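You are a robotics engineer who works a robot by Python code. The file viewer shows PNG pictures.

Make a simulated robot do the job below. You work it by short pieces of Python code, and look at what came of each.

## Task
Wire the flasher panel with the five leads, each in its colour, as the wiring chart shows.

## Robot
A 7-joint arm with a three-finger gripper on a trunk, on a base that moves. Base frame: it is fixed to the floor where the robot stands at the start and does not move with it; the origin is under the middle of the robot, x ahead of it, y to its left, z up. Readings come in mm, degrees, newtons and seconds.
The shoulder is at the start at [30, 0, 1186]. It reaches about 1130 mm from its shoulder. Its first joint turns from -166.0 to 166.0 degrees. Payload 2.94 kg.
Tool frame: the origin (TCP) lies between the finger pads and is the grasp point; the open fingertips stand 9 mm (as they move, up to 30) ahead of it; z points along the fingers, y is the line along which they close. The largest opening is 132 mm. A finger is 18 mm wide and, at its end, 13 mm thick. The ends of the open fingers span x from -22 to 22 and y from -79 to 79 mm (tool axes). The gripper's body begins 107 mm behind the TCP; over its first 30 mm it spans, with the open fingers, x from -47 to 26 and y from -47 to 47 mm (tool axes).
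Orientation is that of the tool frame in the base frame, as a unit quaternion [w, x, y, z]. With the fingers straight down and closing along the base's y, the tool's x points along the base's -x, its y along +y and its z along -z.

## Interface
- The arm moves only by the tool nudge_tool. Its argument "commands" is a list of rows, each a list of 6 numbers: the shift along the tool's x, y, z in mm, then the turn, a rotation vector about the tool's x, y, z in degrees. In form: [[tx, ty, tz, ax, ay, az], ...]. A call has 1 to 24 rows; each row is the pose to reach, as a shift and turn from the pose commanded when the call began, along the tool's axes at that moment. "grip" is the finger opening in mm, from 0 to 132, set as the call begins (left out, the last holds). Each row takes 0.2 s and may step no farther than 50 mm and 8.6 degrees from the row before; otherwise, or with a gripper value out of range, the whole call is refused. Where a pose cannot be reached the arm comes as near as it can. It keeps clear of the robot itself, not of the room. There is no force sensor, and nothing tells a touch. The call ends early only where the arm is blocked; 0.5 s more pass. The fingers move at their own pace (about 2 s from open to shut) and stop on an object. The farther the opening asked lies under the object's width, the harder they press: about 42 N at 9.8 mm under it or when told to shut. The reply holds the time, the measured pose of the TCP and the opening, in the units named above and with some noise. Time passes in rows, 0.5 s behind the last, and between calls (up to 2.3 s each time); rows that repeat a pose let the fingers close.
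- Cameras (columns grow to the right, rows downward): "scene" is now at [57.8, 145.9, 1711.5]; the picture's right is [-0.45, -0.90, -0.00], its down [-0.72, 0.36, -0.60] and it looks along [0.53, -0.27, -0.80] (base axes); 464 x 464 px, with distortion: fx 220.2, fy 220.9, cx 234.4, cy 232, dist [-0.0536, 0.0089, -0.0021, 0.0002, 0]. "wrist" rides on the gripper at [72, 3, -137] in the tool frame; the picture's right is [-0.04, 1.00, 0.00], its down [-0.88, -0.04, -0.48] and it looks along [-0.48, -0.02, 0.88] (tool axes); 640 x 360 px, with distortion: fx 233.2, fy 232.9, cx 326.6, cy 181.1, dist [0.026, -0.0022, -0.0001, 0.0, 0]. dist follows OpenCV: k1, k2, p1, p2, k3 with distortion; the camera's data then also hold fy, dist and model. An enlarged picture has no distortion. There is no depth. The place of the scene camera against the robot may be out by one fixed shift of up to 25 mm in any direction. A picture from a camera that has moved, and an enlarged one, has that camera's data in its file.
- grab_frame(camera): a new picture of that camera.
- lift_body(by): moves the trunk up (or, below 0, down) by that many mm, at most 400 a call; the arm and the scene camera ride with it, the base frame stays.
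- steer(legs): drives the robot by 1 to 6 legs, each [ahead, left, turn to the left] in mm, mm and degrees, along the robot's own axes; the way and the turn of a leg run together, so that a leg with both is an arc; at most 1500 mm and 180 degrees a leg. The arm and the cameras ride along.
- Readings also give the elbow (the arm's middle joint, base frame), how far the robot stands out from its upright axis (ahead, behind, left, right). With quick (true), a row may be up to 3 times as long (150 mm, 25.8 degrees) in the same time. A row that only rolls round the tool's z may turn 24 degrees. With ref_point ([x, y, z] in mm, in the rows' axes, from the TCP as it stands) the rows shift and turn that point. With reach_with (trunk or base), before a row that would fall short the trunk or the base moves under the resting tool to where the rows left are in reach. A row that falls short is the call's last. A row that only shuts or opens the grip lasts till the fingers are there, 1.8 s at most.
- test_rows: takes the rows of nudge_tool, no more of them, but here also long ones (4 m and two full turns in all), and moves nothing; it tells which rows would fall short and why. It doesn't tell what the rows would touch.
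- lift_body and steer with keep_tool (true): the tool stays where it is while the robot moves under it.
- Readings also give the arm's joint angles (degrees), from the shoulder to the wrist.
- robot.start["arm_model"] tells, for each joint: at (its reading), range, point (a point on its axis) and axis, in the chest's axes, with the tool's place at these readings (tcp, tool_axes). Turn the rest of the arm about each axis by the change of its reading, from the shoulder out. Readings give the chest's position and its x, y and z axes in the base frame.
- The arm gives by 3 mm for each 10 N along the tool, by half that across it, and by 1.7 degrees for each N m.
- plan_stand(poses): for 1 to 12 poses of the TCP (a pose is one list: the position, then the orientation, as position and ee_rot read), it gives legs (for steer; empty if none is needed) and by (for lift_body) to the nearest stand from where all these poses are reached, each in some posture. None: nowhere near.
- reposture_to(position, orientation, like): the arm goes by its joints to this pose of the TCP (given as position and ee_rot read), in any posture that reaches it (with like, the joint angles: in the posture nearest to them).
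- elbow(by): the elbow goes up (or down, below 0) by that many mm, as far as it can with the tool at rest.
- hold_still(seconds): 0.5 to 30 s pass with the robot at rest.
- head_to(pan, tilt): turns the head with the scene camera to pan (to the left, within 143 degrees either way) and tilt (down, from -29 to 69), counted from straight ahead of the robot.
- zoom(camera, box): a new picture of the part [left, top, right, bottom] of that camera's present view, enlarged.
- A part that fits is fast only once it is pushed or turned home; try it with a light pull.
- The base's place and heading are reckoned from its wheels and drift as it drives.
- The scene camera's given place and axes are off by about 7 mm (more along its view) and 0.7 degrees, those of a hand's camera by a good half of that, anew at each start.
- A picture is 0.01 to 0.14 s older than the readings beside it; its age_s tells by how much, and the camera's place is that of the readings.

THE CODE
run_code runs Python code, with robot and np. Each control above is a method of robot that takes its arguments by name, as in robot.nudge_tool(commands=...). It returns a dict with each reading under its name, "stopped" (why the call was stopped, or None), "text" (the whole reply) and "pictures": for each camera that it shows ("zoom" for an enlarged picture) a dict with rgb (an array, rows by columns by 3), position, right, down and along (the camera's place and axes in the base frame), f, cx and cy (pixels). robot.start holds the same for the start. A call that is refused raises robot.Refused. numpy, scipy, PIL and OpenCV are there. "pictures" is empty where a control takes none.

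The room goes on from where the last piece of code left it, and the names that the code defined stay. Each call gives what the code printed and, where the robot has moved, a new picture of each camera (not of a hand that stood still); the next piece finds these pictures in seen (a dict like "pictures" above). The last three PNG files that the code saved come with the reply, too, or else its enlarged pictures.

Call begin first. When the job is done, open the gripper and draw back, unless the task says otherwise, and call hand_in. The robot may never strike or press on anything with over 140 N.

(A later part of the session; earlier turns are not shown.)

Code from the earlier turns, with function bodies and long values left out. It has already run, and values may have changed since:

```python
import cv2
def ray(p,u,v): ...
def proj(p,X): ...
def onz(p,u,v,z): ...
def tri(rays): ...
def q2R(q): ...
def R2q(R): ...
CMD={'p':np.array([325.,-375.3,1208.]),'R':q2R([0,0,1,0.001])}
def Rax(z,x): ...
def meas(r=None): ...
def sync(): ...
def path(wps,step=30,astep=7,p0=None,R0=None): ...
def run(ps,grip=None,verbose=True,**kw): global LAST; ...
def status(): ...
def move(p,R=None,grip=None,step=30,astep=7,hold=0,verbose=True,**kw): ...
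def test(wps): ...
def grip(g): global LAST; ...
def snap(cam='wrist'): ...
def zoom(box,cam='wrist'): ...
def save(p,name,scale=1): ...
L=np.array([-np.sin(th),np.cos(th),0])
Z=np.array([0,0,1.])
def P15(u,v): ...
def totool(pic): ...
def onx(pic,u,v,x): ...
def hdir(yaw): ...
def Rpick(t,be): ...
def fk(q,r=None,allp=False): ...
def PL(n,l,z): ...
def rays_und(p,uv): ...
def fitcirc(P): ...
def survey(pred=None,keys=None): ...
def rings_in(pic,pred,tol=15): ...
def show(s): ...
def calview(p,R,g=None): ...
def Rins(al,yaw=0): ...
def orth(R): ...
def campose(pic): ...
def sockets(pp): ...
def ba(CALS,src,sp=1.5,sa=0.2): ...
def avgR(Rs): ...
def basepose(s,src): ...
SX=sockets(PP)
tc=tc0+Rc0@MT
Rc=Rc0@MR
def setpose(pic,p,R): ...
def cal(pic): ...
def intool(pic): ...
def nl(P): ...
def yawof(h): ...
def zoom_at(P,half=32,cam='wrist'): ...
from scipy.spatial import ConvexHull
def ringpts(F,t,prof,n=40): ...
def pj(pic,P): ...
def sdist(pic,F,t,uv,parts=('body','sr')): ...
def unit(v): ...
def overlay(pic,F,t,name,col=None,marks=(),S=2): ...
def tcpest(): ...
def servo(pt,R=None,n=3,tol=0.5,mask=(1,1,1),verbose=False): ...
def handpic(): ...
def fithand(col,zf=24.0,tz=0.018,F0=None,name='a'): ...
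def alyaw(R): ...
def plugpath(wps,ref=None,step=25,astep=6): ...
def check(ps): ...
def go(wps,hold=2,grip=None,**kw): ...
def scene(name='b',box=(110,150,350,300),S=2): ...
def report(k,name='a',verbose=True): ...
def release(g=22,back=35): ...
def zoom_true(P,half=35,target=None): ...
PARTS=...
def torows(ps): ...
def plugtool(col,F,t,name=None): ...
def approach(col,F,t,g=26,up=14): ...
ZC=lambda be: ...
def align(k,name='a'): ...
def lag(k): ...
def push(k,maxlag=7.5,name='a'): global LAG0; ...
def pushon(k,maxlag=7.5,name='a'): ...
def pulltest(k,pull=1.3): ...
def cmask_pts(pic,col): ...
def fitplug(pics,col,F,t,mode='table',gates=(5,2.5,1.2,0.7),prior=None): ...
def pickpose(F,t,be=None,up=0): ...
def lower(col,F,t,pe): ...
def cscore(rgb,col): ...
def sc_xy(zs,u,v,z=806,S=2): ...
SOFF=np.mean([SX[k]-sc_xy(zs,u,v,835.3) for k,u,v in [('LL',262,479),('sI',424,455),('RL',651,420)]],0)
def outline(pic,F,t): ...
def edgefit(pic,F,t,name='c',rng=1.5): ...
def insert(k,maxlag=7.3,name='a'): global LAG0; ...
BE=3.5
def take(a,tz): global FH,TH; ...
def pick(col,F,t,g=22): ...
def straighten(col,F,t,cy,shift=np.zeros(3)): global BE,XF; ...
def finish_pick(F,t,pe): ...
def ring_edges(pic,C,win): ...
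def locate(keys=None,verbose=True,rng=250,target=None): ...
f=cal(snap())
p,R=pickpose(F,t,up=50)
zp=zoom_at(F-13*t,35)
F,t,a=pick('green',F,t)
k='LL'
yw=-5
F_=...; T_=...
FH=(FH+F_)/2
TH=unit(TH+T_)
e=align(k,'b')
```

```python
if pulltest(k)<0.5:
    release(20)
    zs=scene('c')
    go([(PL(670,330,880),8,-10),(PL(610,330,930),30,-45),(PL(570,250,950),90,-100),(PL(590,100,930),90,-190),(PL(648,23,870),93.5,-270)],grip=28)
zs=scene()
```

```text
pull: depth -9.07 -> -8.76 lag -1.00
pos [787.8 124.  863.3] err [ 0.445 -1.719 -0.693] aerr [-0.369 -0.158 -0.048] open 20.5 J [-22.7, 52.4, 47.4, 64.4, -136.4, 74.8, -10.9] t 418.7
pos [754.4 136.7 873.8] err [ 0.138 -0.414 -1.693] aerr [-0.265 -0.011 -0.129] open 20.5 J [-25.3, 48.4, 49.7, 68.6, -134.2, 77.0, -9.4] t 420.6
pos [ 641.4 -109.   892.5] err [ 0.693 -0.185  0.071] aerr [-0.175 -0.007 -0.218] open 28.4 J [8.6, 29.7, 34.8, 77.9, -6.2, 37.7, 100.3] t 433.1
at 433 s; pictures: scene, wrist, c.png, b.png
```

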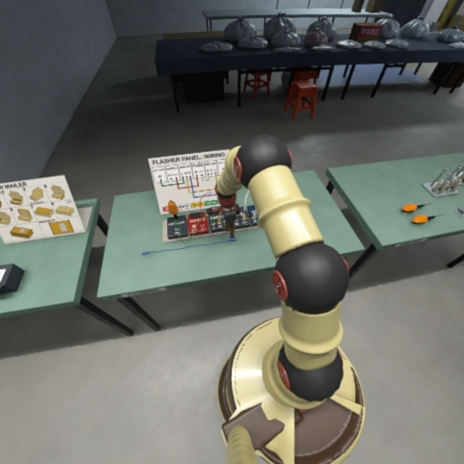

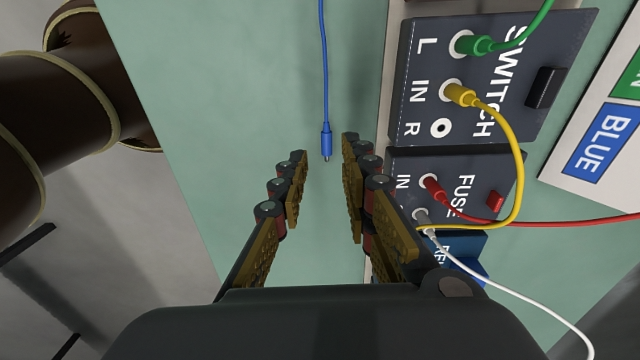

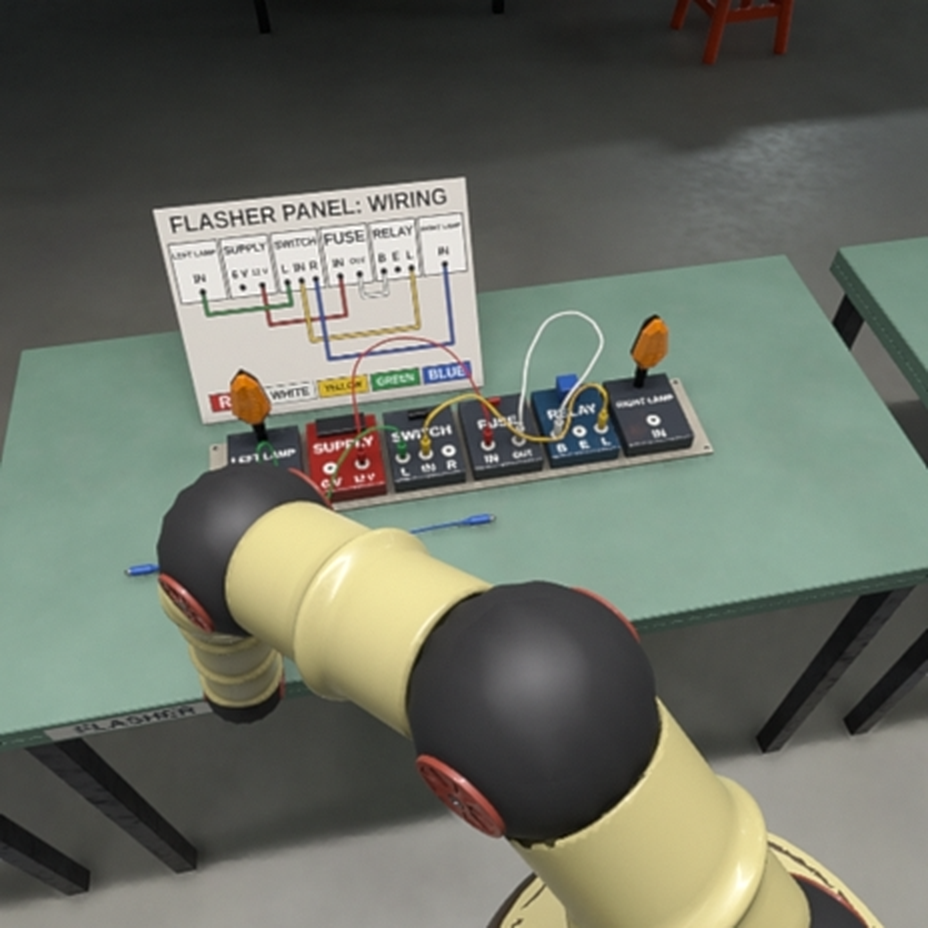

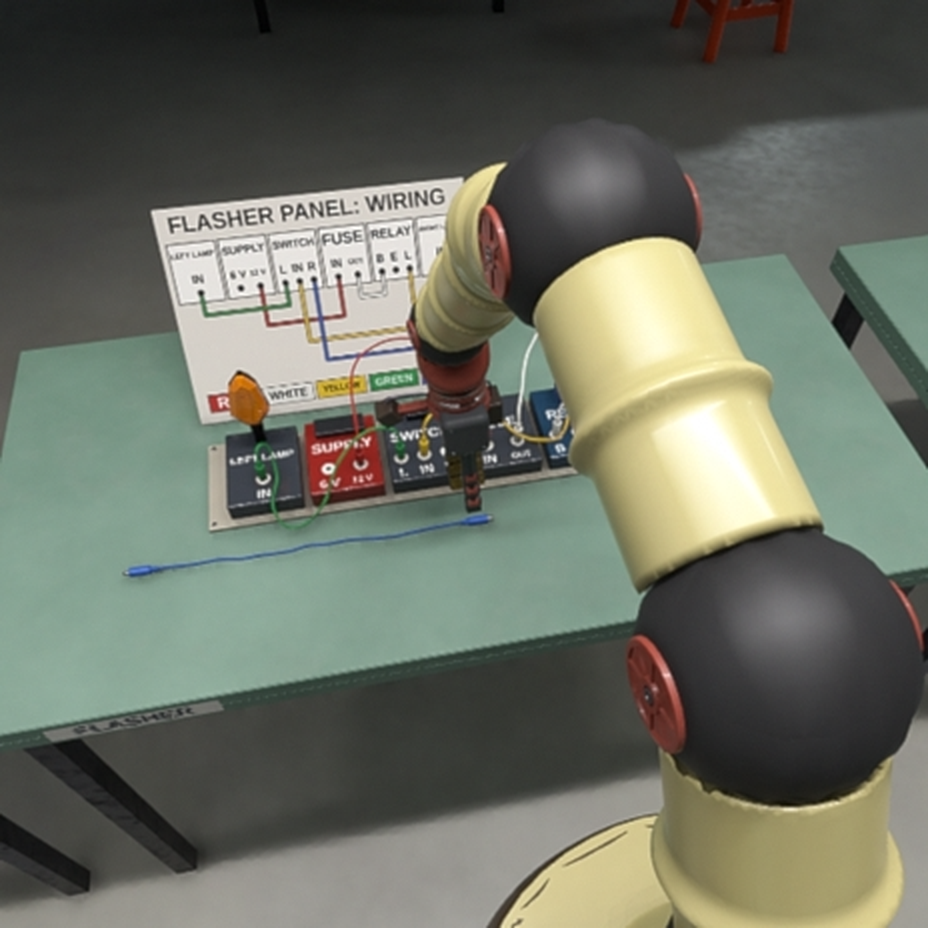

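```python
F=PL(648.7,23,806);t=-L
zp=zoom_at(F-13*t,35);F,t=fitplug(zp,'blue',F,t,gates=(8,5,2.5,1.2,.7));print(nl(F),yawof(t))
F,t,a=pick('blue',F,t)
k='RL';yw=10
if -27.8<a[0]<-24.3 and abs(a[1])<2.5:
    a[2]=np.clip(a[2],25.0,26.5);take(a,np.sin(np.radians(BE))-0.02)
    ok=go([(PL(580,-70,826),93,80),(PL(545,-270,826),93,80),(PL(610,-300,870),60,70),(PL(690,-265,900),15,35),(SX[k]+45*Z-25*hdir(yw),5,yw),(SX[k]+30*Z-2*hdir(yw),4,yw)])
    if ok:
        F_,T_=edgefit(handpic(),FH,TH,None,1.0);e=report(k)
zs=scene()
```

```text
fit n [291] rms 0.05 bias 0.08 | [649.107  23.04  806.   ] -91.90188948668019
fit n [284] rms 0.067 bias 0.11 | plug [649.303  22.794 806.   ] yaw -91.8 in tool [-22.057  -0.73   47.889] [-0.998  0.004  0.064] tcp z 852.39
edge fit [-24.882  -0.041  30.213] [-0.997  0.043  0.063]
edge fit [-25.616   0.179  26.483] [-0.998 -0.01   0.063]
tcp z 830.7655152018046
pos [ 643.  -110.1  830.8] err [ 1.121 -3.059 -0.223] aerr [-0.351 -0.037 -0.253] open 11.7 J [8.5, 35.7, 36.3, 74.6, -6.7, 33.6, 103.2] t 437.7
pos [ 643.  -110.2  830.7] err [ 1.121 -3.159 -0.323] aerr [-0.259  0.032 -0.256] open 11.7 J [8.6, 35.7, 36.2, 74.6, -6.7, 33.6, 103.1] t 438.5
edge fit [-24.8     0.235  26.483] [-0.999  0.004  0.041]
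pos [ 643.  -412.4  893.4] err [-0.768 -0.179  1.523] aerr [-0.137  0.301 -0.21 ] open 11.7 J [48.7, 45.5, 50.6, 69.6, 133.9, 75.9, 10.0] t 449.0
edge fit [-24.791   0.072  26.483] [-0.999 -0.003  0.041]
rings {'RL': 65, 'rL': 54, 'rE': 72, 'rB': 17, 'fO': 50, 'fI': 55} corr [ 0.231 -0.067 -0.979  0.02   0.004  0.057] cost 31.1
tip-hole: fwd -0.30 left -0.73 up 20.60  axis [-1.91  -0.354]  true-cmd [-0.393 -0.303 -0.317]
at 449 s; pictures: scene, wrist, c.png, a.png, b.png
```

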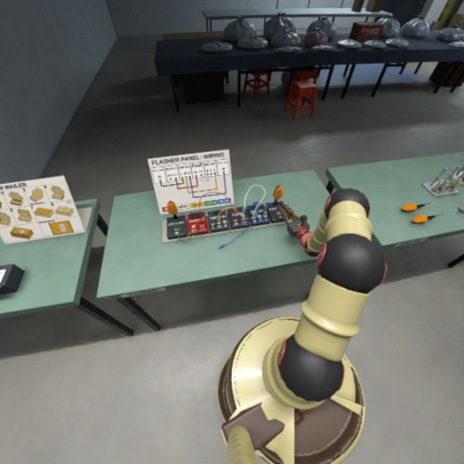

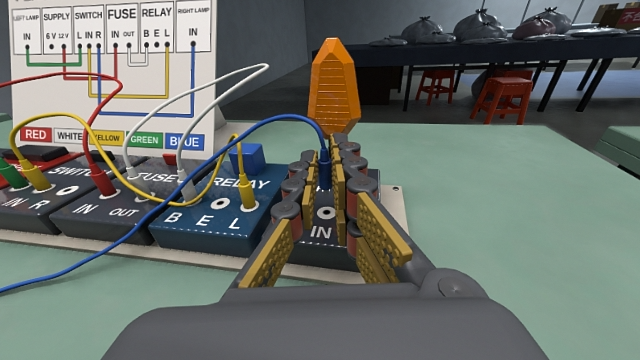

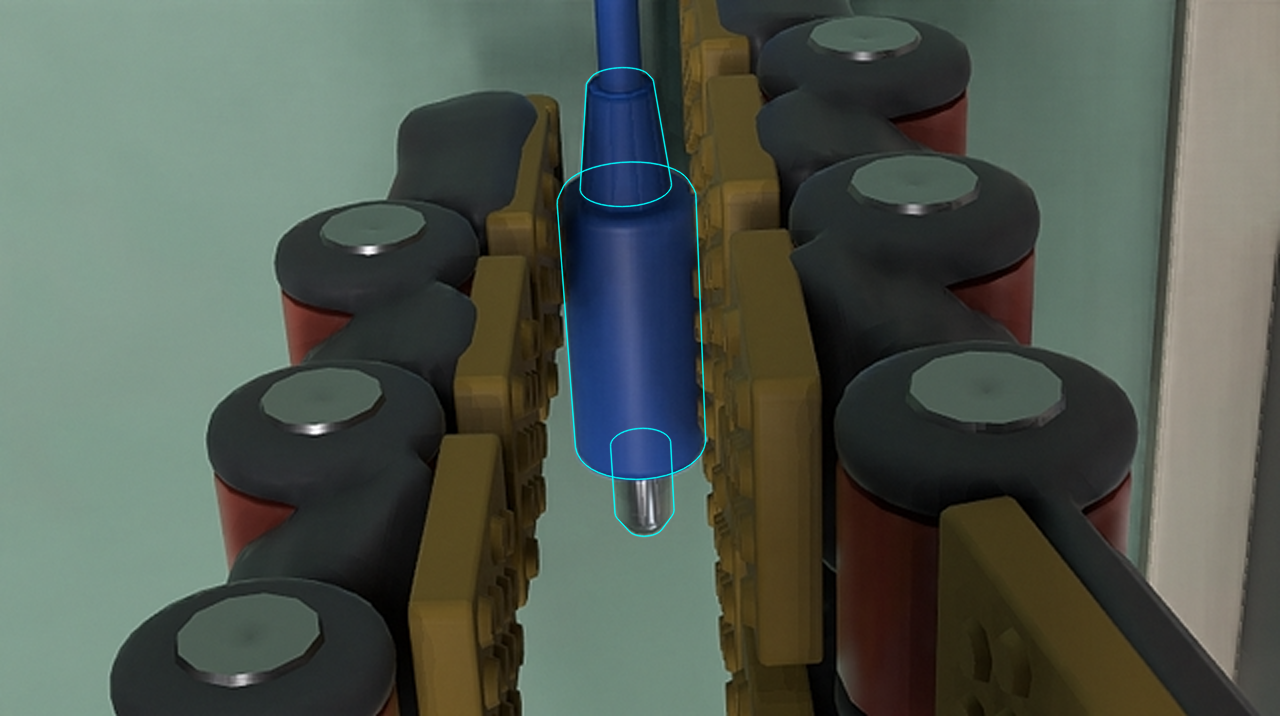

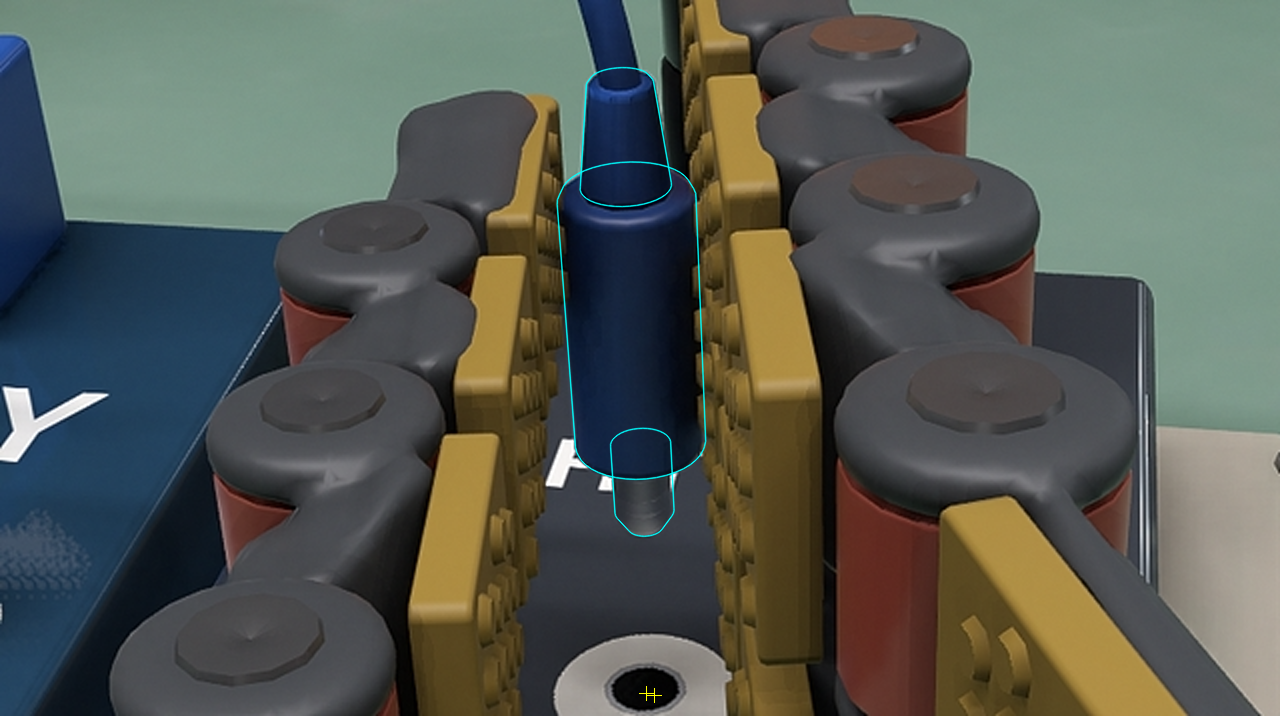

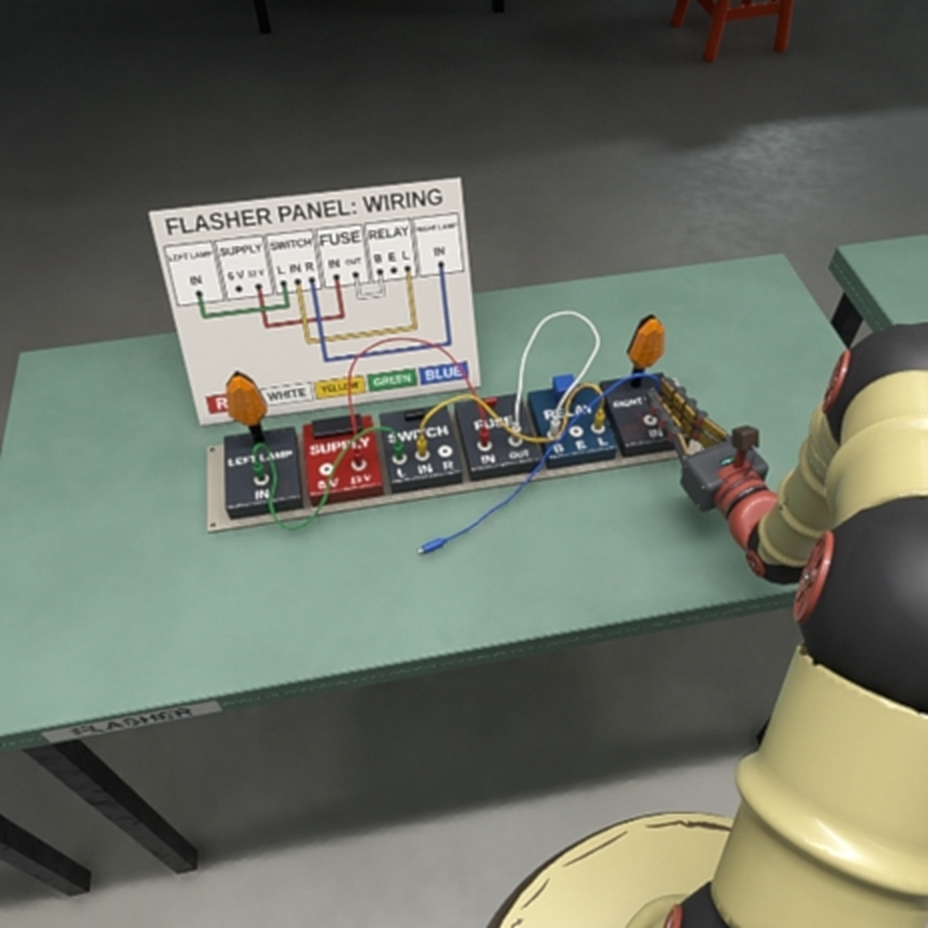

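```python
FH=(FH+F_)/2;TH=unit(TH+T_)
e=align(k,'b')
if np.hypot(*e[:2])<0.8: res=insert(k)
```

```text
tip-hole: fwd -0.32 left -0.62 up 20.63  axis [-1.911 -0.176]  true-cmd [-0.415 -0.293 -0.291]
tip-hole: fwd 0.19 left -0.34 up 3.00  axis [-1.895 -0.201]  true-cmd [-0.255 -0.629 -1.301]
tip-hole: fwd 0.29 left -0.40 up 3.02  axis [-1.897 -0.206]  true-cmd [-0.021 -0.992 -1.079]
tip-hole: fwd -0.12 left 0.60 up 1.66  axis [-1.906 -0.17 ]  true-cmd [-0.132 -0.357 -1.418]
tip-hole: fwd -0.13 left 0.45 up 1.85  axis [-1.984 -0.186]  true-cmd [-0.168  0.02  -1.136]
tip-hole: fwd -0.15 left -0.09 up 1.68  axis [-1.942 -0.203]  true-cmd [-0.333 -0.102 -0.973]
tip-hole: fwd -0.11 left -0.08 up 1.65  axis [-1.941 -0.197]  true-cmd [-0.296 -0.103 -1.004]
mouth depth -1.03 lag 1.17 fwd 0.08 left -0.23
depth -2.25 lag 2.96 side 0.18
depth -3.84 lag 4.36 side 0.55
depth -8.13 lag 3.07 side 0.62
depth -8.32 lag 5.89 side 0.56
depth -8.38 lag 7.54 side 0.61
tip-hole: fwd 0.48 left -0.28 up -8.32  axis [-1.013 -0.131]  true-cmd [-0.307 -0.471  6.177]
at 456 s; pictures: scene, wrist, b.png, a.png
```

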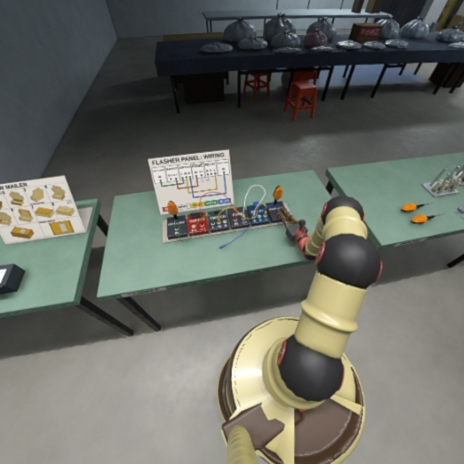

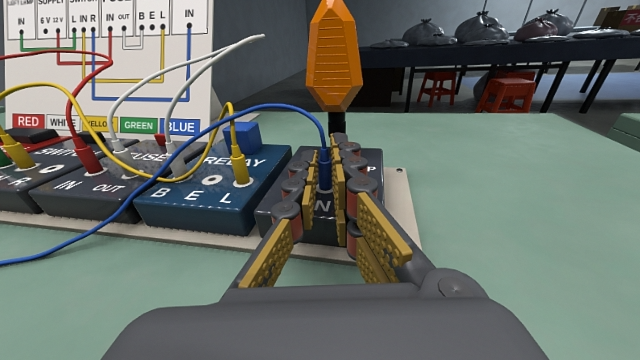

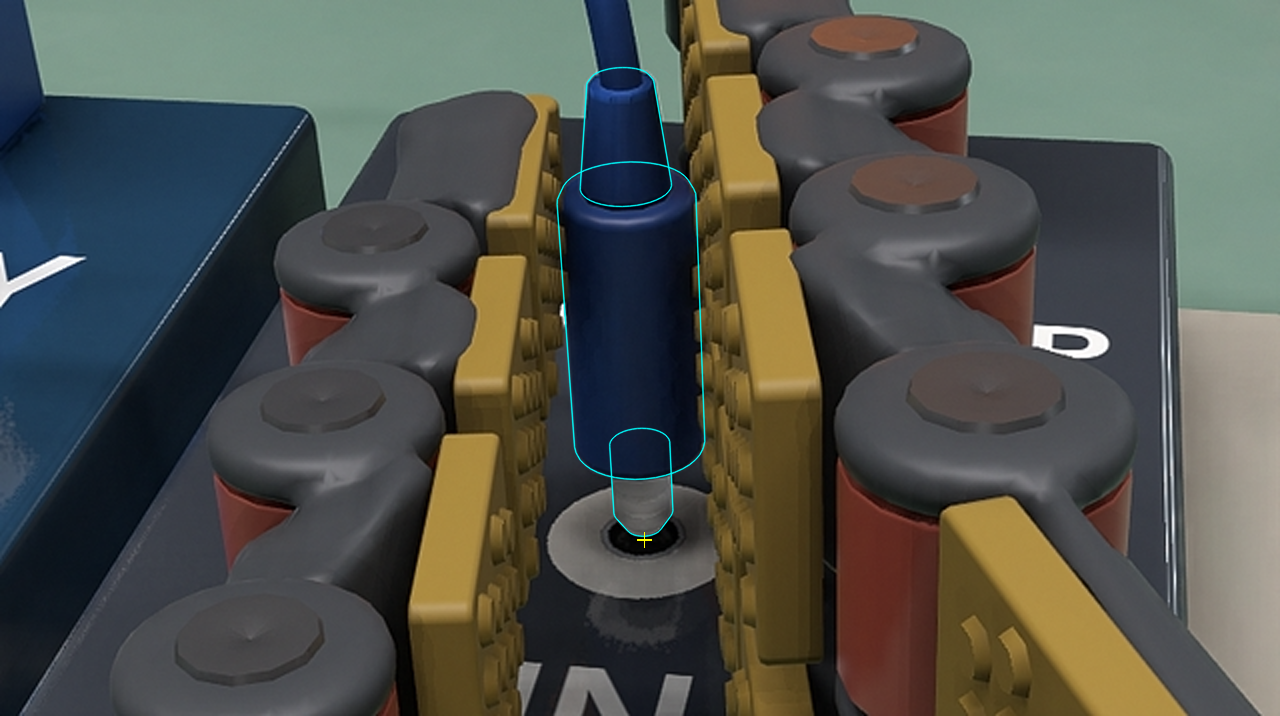

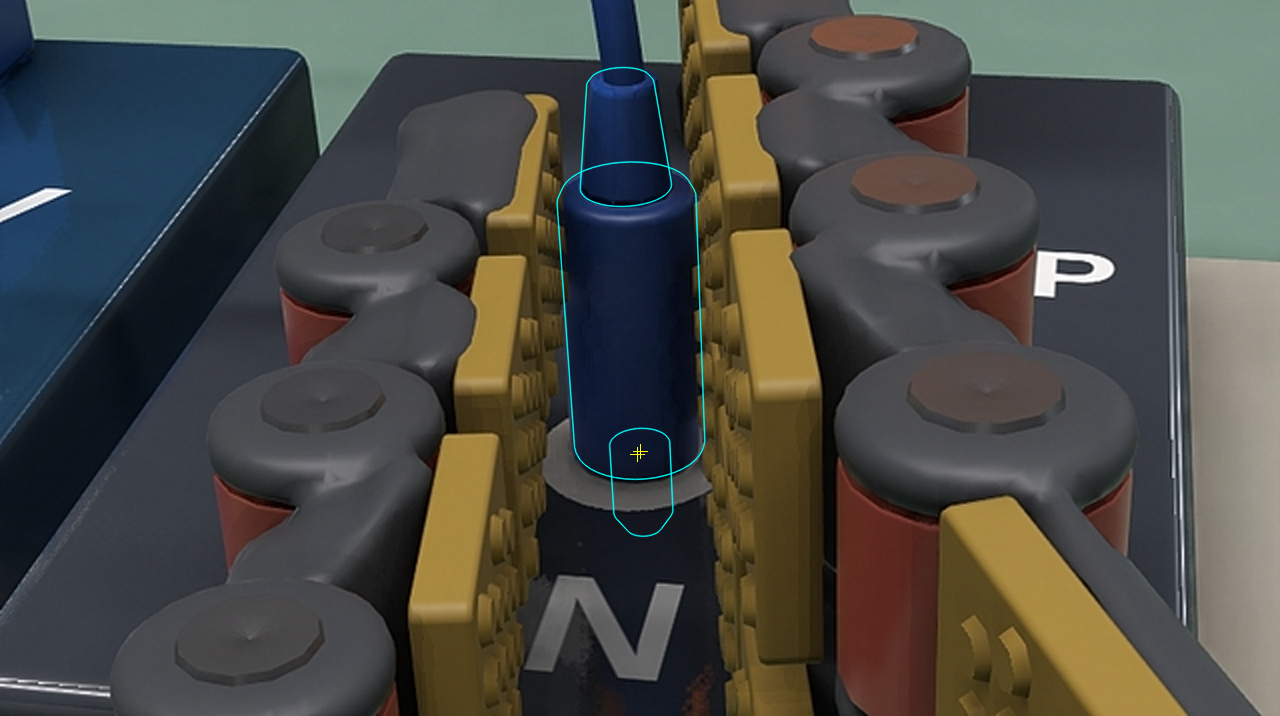

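```python
F=sc_xy(zs,423,550)+SOFF;t=unit(sc_xy(zs,423,550)-sc_xy(zs,443,542));print(nl(F),yawof(t))
if pulltest(k)<0.5:
    release(20)
    za=zoom_true(SX[k]+15*Z,30,k);overlay(za,SX[k]+0.4*Z,-Z,'c')
    go([(PL(660,-260,900),10,12),(PL(580,-220,930),45,45),(PL(550,-100,940),90,110),(PL(560,30,930),90,200),(F+60*Z,93.5,yawof(-t)%360)],grip=28)
    zp=zoom_at(F-13*t,35);F,t=fitplug(zp,'blue',F,t,gates=(9,5,2.5,1.2,.7));print(nl(F),yawof(t));overlay(zp,F,t,'a')
zs=scene()
```

```text
[618.133 115.94  805.964] 103.265340253459
pull: depth -8.36 -> -8.32 lag -1.26
pos [ 643.6 -411.6  863.2] err [-0.318  0.281  0.07 ] aerr [-0.05   0.22   0.027] open 20.8 J [48.7, 49.7, 50.2, 66.5, 133.8, 76.6, 9.5] t 458.9
pos [ 608.9 -410.   873.7] err [-0.104 -0.56  -0.93 ] aerr [-0.05   0.22   0.027] open 20.8 J [51.5, 46.1, 52.3, 70.5, 131.4, 78.6, 8.1] t 461.1
rings {'RL': 55, 'rL': 55, 'rE': 72, 'rB': 16, 'fO': 44, 'fI': 54, 'sR': 72, 'sI': 55, 'sL': 55} corr [ 0.78   0.264 -0.845 -0.002  0.013  0.019] cost 47.3
pos [628.  -64.6 887.9] err [ 0.519 -1.139 -0.493] aerr [-0.254  0.515 -0.142] open 27.7 J [7.8, 30.5, 31.1, 83.8, 5.9, 35.2, -101.7] t 474.4
fit n [294] rms 0.051 bias 0.1 | [615.471 112.688 805.964] 105.92771176528119
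at 474 s; pictures: scene, wrist, c.png, a.png, b.png
```

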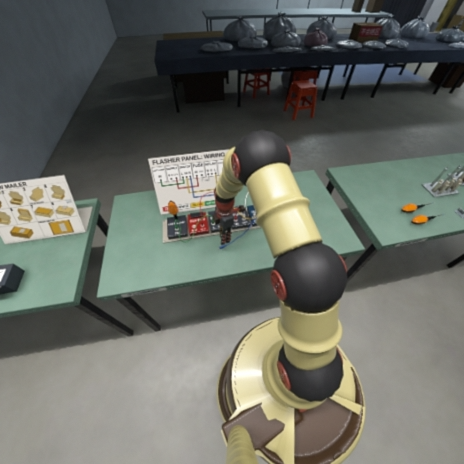

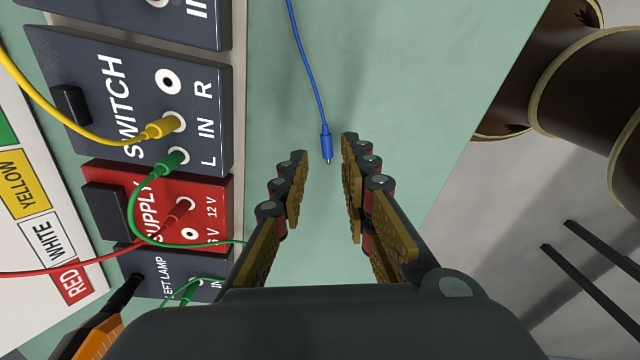

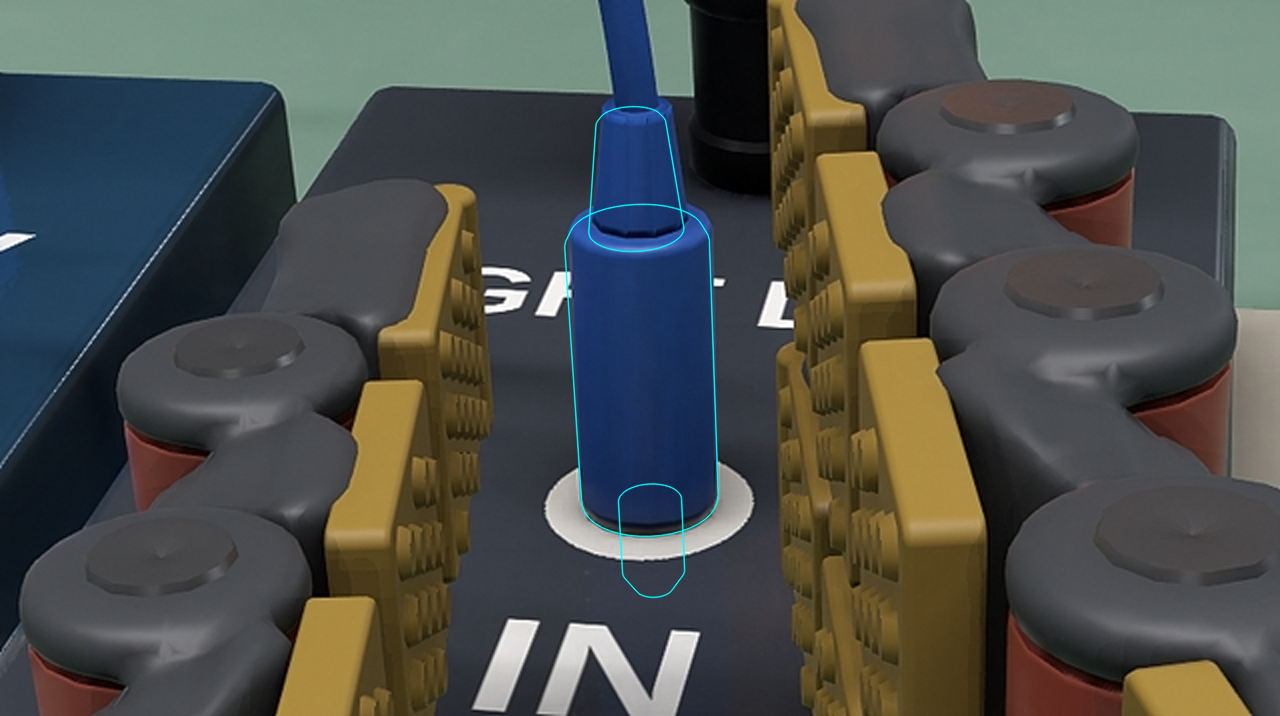

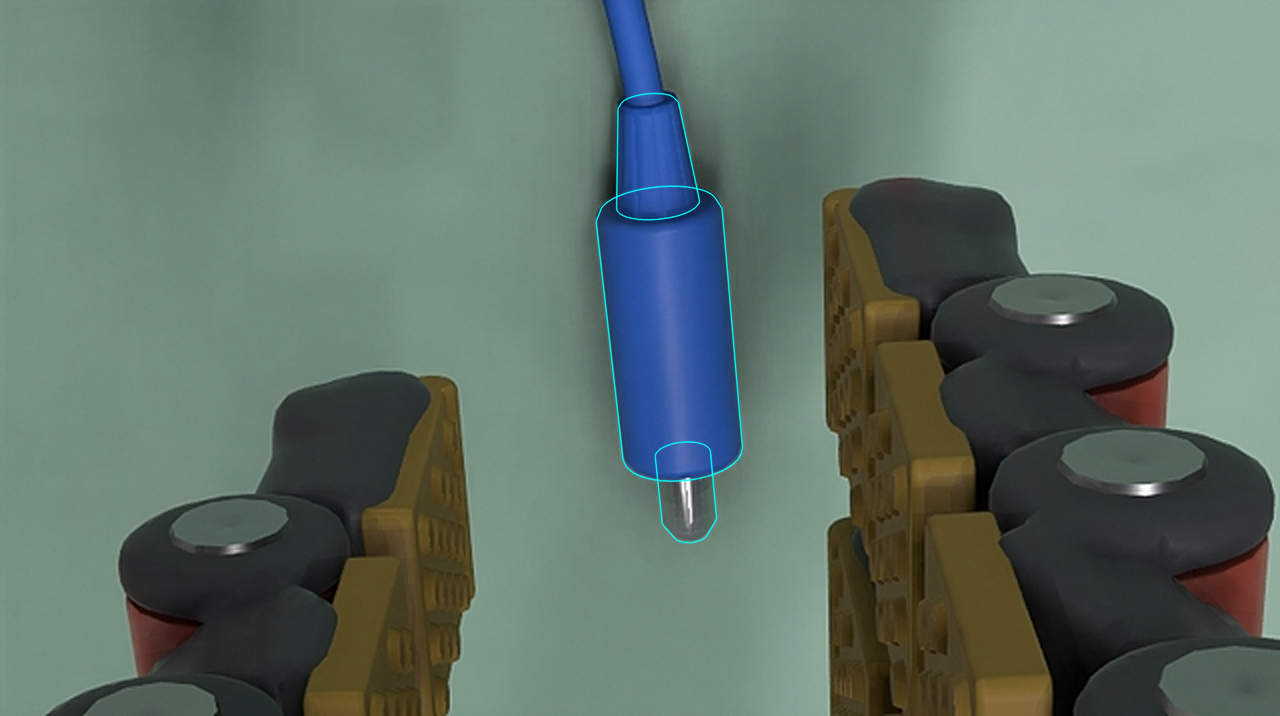

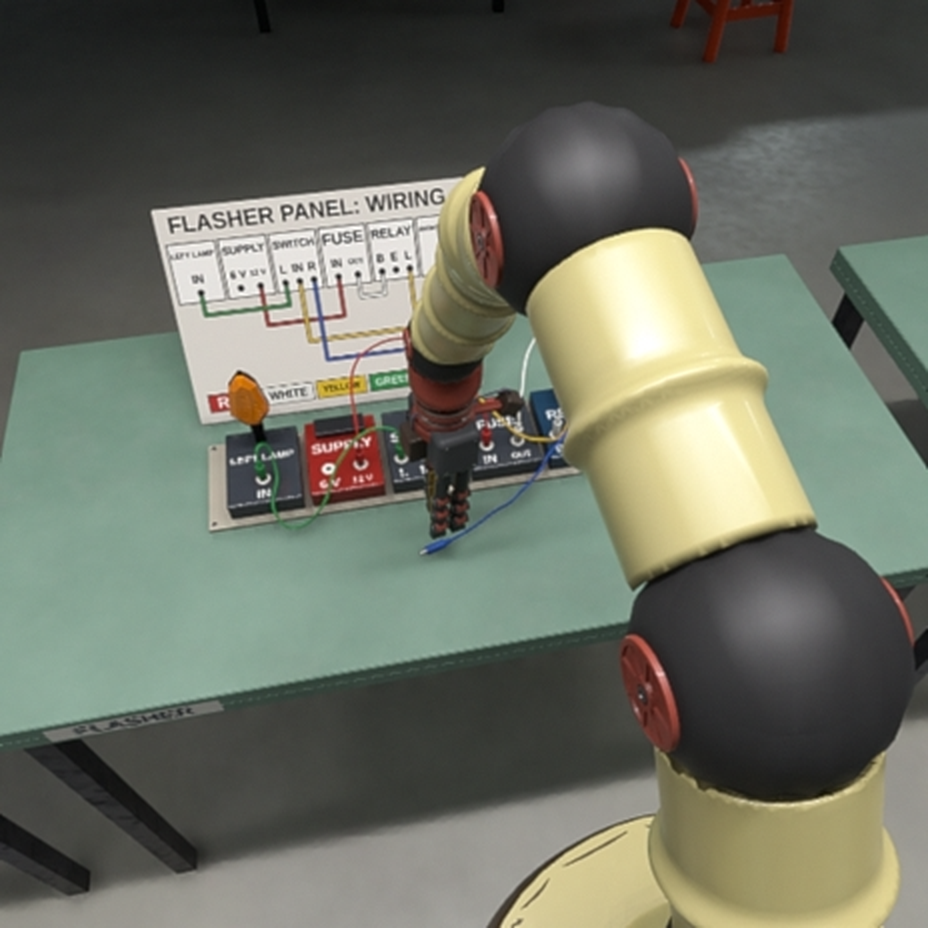

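```python
XF=-25.8
F,t,a=pick('blue',F,t)
k='sR';yw=-11
if -28<a[0]<-24.3 and abs(a[1])<2.5:
    a[2]=np.clip(a[2],25.0,26.5);take(a,np.sin(np.radians(BE))-0.02)
    ok=go([(PL(635,55,865),65,-68),(PL(670,45,890),12,-35),(SX[k]+35*Z-45*hdir(yw),5,yw),(SX[k]+24*Z-25*hdir(yw),4,yw)])
    if ok:
        F_,T_=edgefit(handpic(),FH,TH,None,1.0);e=report(k)
zs=scene()
```

```text
fit n [280] rms 0.055 bias 0.16 | plug [615.682 113.054 805.964] yaw 105.9 in tool [-24.805   0.038  47.563] [-0.998  0.002  0.065] tcp z 851.82
edge fit [-25.75    0.661  31.585] [-0.998  0.002  0.064]
edge fit [-24.672  -0.028  26.346] [-0.998  0.002  0.064]
tcp z 830.6333254019094
pos [625.8 -66.7 830.2] err [ 1.162 -1.043  0.14 ] aerr [ 0.142  0.355 -0.192] open 12.1 J [8.0, 35.6, 33.1, 81.2, 7.0, 30.9, -105.9] t 478.1
pos [625.6 -66.1 829.5] err [ 0.962 -0.443 -0.56 ] aerr [-0.014  0.029 -0.201] open 11.5 J [8.0, 35.4, 33.2, 81.4, 6.9, 30.4, -105.7] t 478.9
edge fit [-25.104  -0.024  26.346] [-0.999 -0.008  0.041]
pos [ 701.9 -106.3  885.5] err [-0.107 -0.252 -0.377] aerr [-0.297  0.05  -0.074] open 11.5 J [-1.0, 33.5, 68.9, 70.4, -153.5, 79.9, -3.3] t 485.2
edge fit [-25.069  -0.131  26.346] [-0.999 -0.016  0.041]
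rings {'rL': 55, 'rE': 72, 'rB': 27, 'fO': 55, 'fI': 29, 'sR': 42, 'sL': 55, '12': 55, '6': 72} corr [-0.048  1.272  0.571  0.02   0.007 -0.055] cost 39.4
tip-hole: fwd -23.72 left -0.32 up 14.08  axis [-1.578  0.182]  true-cmd [-0.809  0.24  -0.685]
at 485 s; pictures: scene, wrist, c.png, a.png, b.png
```

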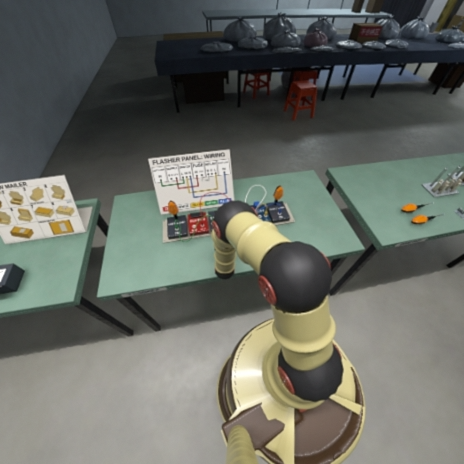

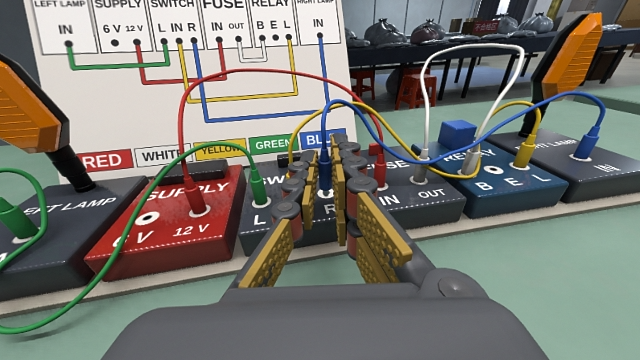

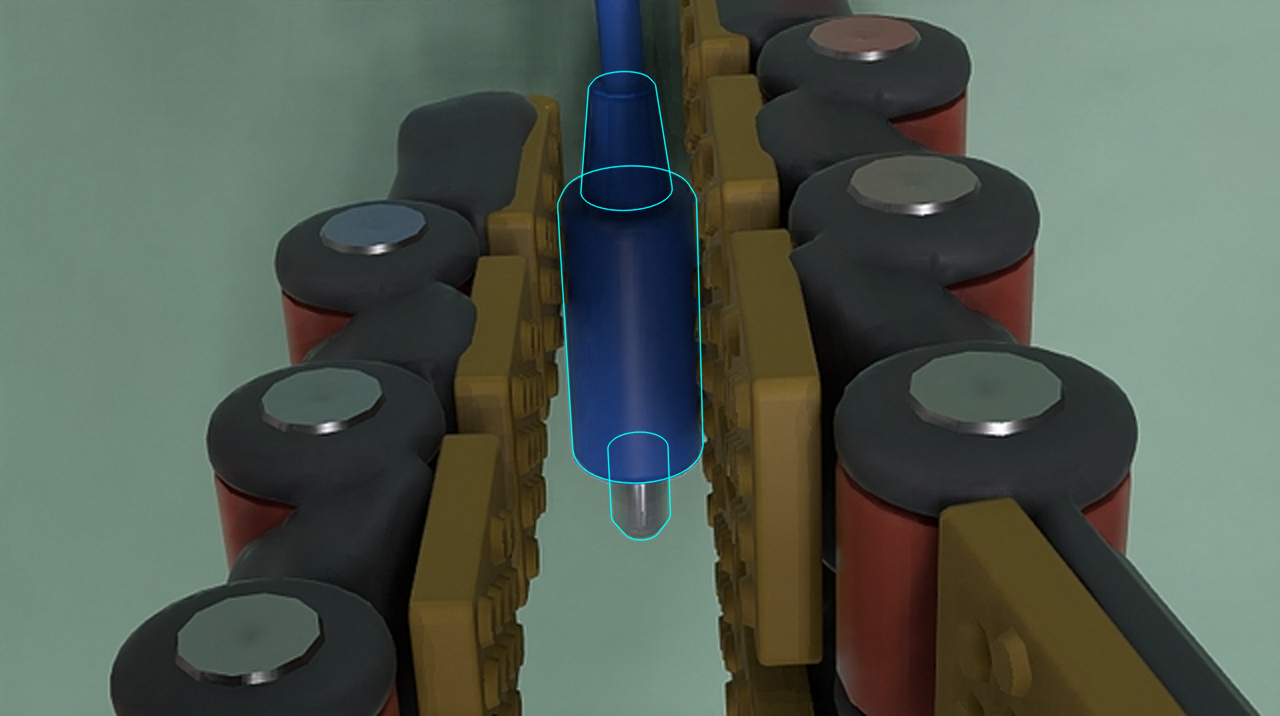

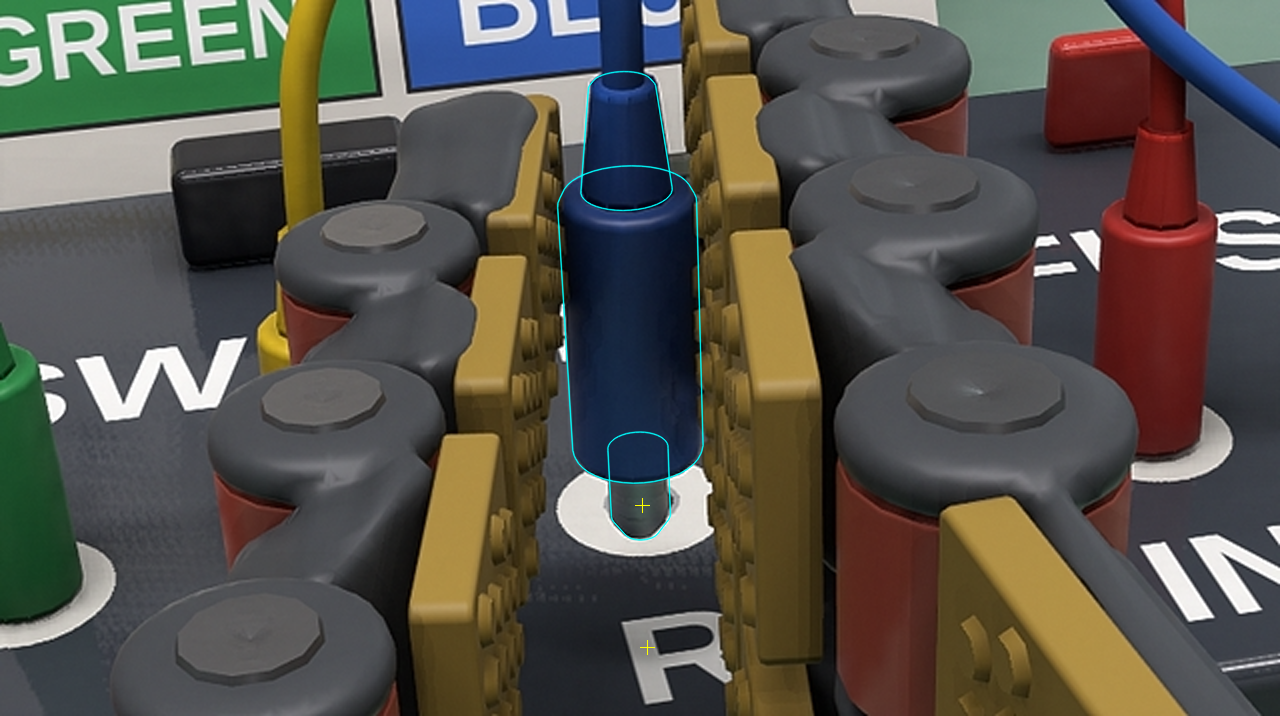

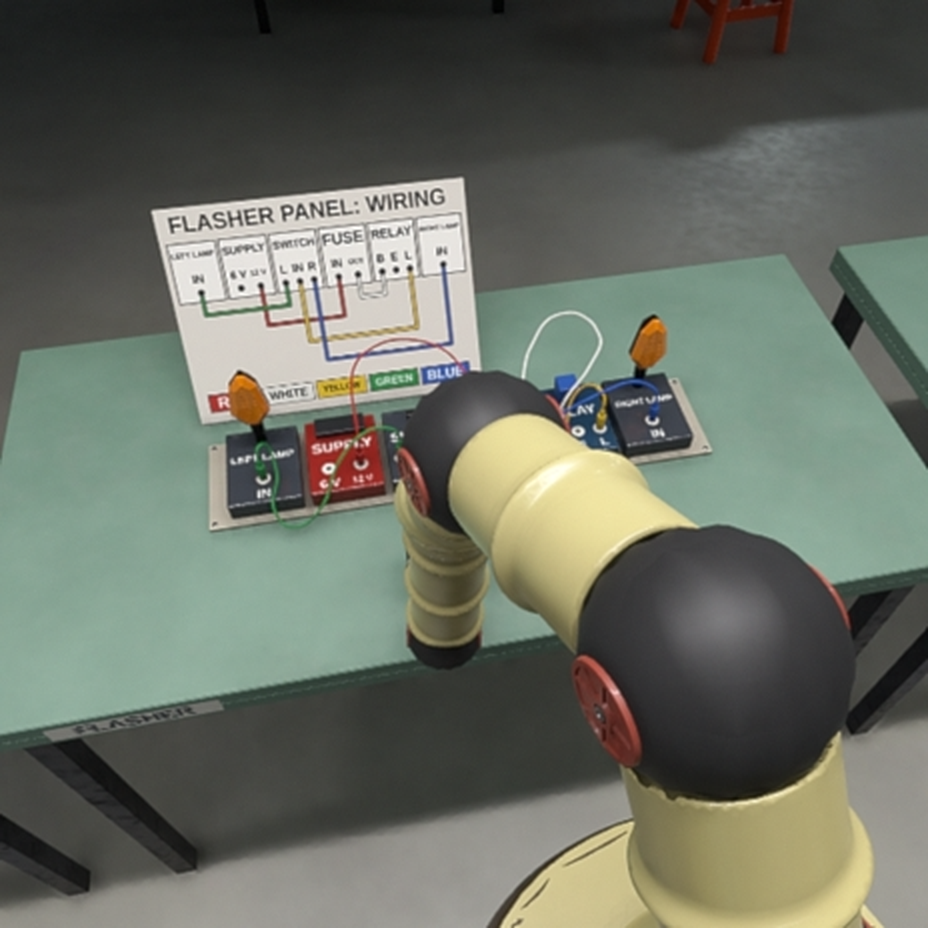

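```python
FH=(FH+F_)/2;TH=unit(TH+T_)
move(CMD['p']-e*[1,1,0]-3*Z,step=6,hold=1,verbose=False)
e=align(k,'b')
if np.hypot(*e[:2])<0.8: res=insert(k)
```

```text
tip-hole: fwd 1.61 left -0.30 up 10.74  axis [-1.552  0.375]  true-cmd [ 0.481 -0.76  -1.059]
tip-hole: fwd 0.48 left -0.09 up 4.03  axis [-1.559  0.388]  true-cmd [ 0.876 -1.047 -1.023]
tip-hole: fwd -0.47 left -0.01 up 2.21  axis [-1.632  0.37 ]  true-cmd [ 0.431 -0.824 -1.58 ]
tip-hole: fwd -0.50 left 0.02 up 2.20  axis [-1.63   0.367]  true-cmd [ 0.053 -0.617 -1.381]
tip-hole: fwd 0.08 left 0.05 up 2.58  axis [-1.572  0.388]  true-cmd [ 0.176 -0.638 -0.427]
tip-hole: fwd 0.08 left 0.06 up 2.58  axis [-1.572  0.388]  true-cmd [ 0.176 -0.638 -0.427]
mouth depth -2.12 lag 0.08 fwd 0.09 left -0.06
depth -3.56 lag 1.64 side 0.12
depth -4.70 lag 3.50 side 0.11
depth -9.04 lag 2.16 side 0.12
depth -9.07 lag 5.13 side 0.22
depth -9.11 lag 7.56 side 0.38
tip-hole: fwd 0.37 left 0.06 up -9.11  axis [-0.5    0.259]  true-cmd [-0.09  -0.326  6.669]
at 493 s; pictures: scene, wrist, b.png, a.png
```

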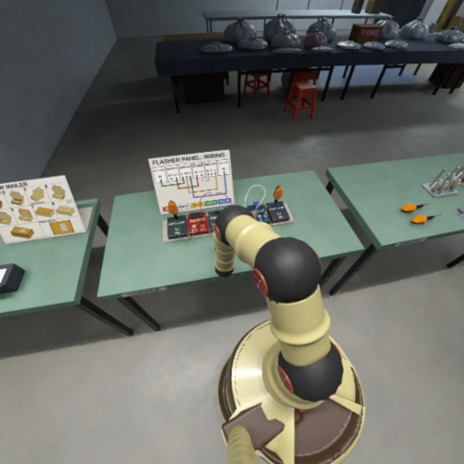

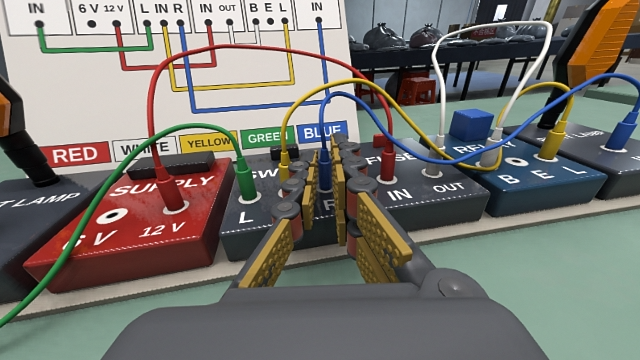

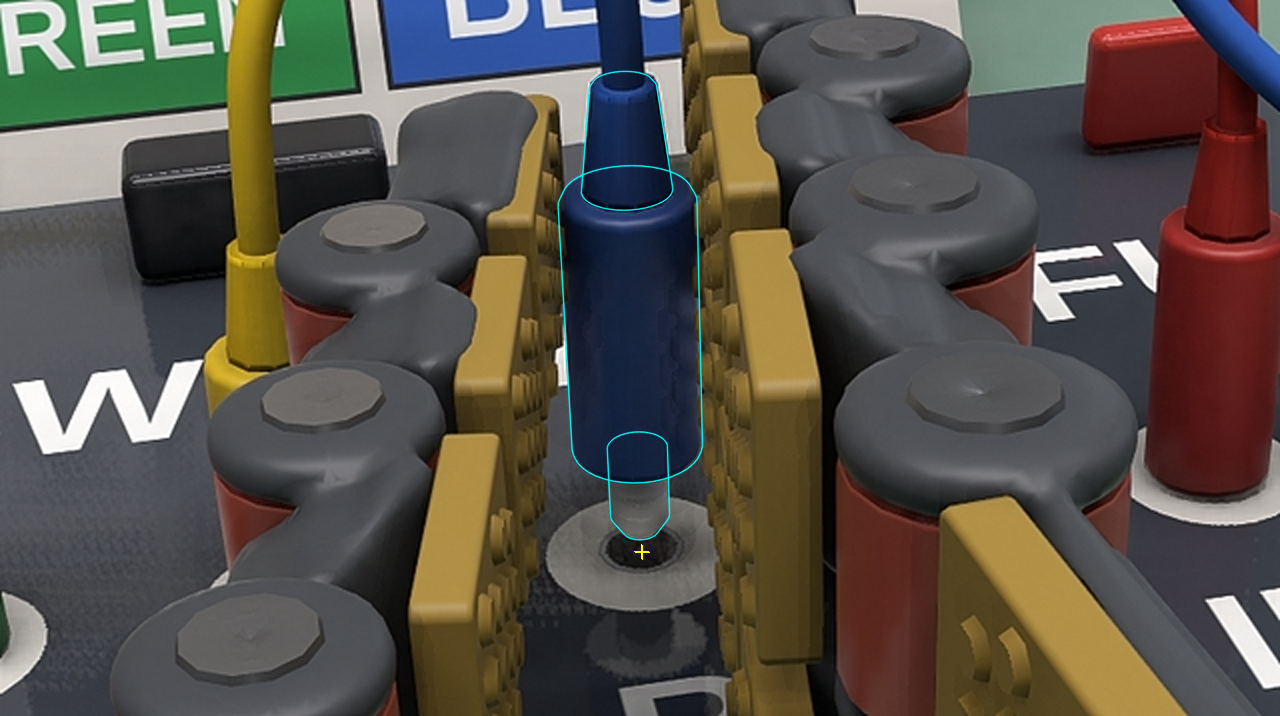

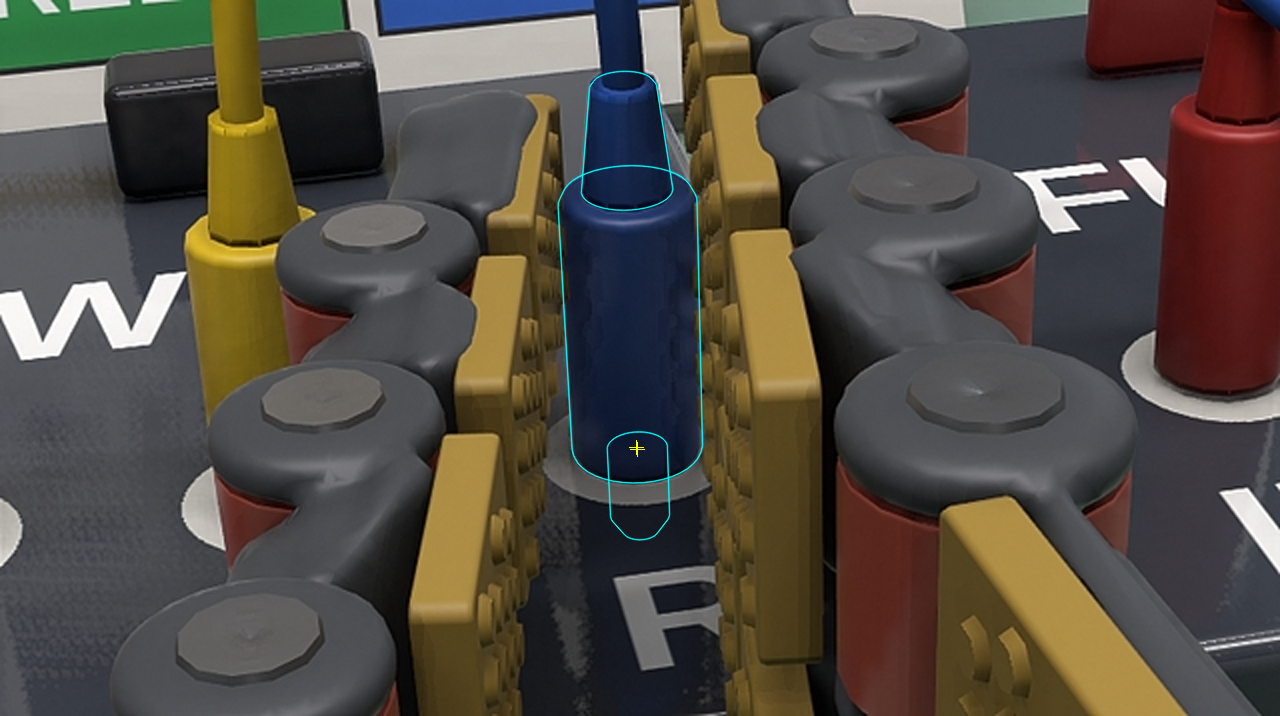

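```python
COL={'LL':'green','12':'red','sL':'green','sI':'yellow','sR':'blue','fI':'red','fO':'white','rB':'white','rL':'yellow','RL':'blue'}
def inspect(keys,name):
    pt,Rt=locate(verbose=False);tiles=[]
    for kk in keys:
        zp=setpose(zoom_at(SX[kk]+17*Z,27),pt+Rt@tc,Rt@Rc);INS.setdefault(kk,[]).append(zp)
        im=cv2.resize(zp['rgb'],None,fx=2,fy=2,interpolation=cv2.INTER_CUBIC)
        for part in ('body','sr'):
            q=pj(zp,ringpts(SX[kk]+0.4*Z,-Z,PARTS[part]));h=ConvexHull(q)
            cv2.polylines(im,[np.int32((q[h.vertices]*2+.5)*16)],True,(0,255,255),1,cv2.LINE_AA,4)
        u=int(np.clip(pj(zp,SX[kk]+17*Z)[0]*2,170,im.shape[1]-170));c=im[:700,u-170:u+170].copy()
        cv2.putText(c,kk,(10,40),0,1.2,(255,0,255),2);tiles.append(c)
    save(np.hstack(tiles),name)
INS={}
if pulltest(k)<0.5:
    release(18)
    go([(PL(660,80,862),5,-11)],hold=1)
    go([(PL(650,170,868),5,-8)],grip=110,hold=4)
    inspect(['LL','12','sL','sI','sR'],'a')
zs=scene()
```

```text
pull: depth -9.11 -> -9.06 lag -1.25
pos [ 723.5 -114.5  861.8] err [ 0.809  0.498 -0.111] aerr [-0.233 -0.044 -0.016] open 17.4 J [0.3, 39.3, 66.9, 65.4, -154.8, 78.7, -3.6] t 495.5
pos [ 692.8 -100.1  873. ] err [ 1.83   0.106 -0.411] aerr [-0.297  0.05  -0.074] open 17.0 J [-1.7, 34.9, 69.4, 70.2, -153.0, 81.4, -2.6] t 497.7
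pos [641.4 -73.9 887.9] err [ 1.345 -1.039 -1.097] aerr [-0.217  0.28  -0.009] open 17.6 J [-6.2, 28.5, 72.6, 77.8, -148.8, 84.2, -0.7] t 498.9
pos [652.2  15.8 894.9] err [ 0.529 -0.041 -0.097] aerr [-0.285  0.178 -0.192] open 109.9 J [-17.1, 28.9, 70.6, 76.9, -140.4, 82.3, -2.4] t 501.3
at 501 s; pictures: scene, wrist, a.png, b.png
```

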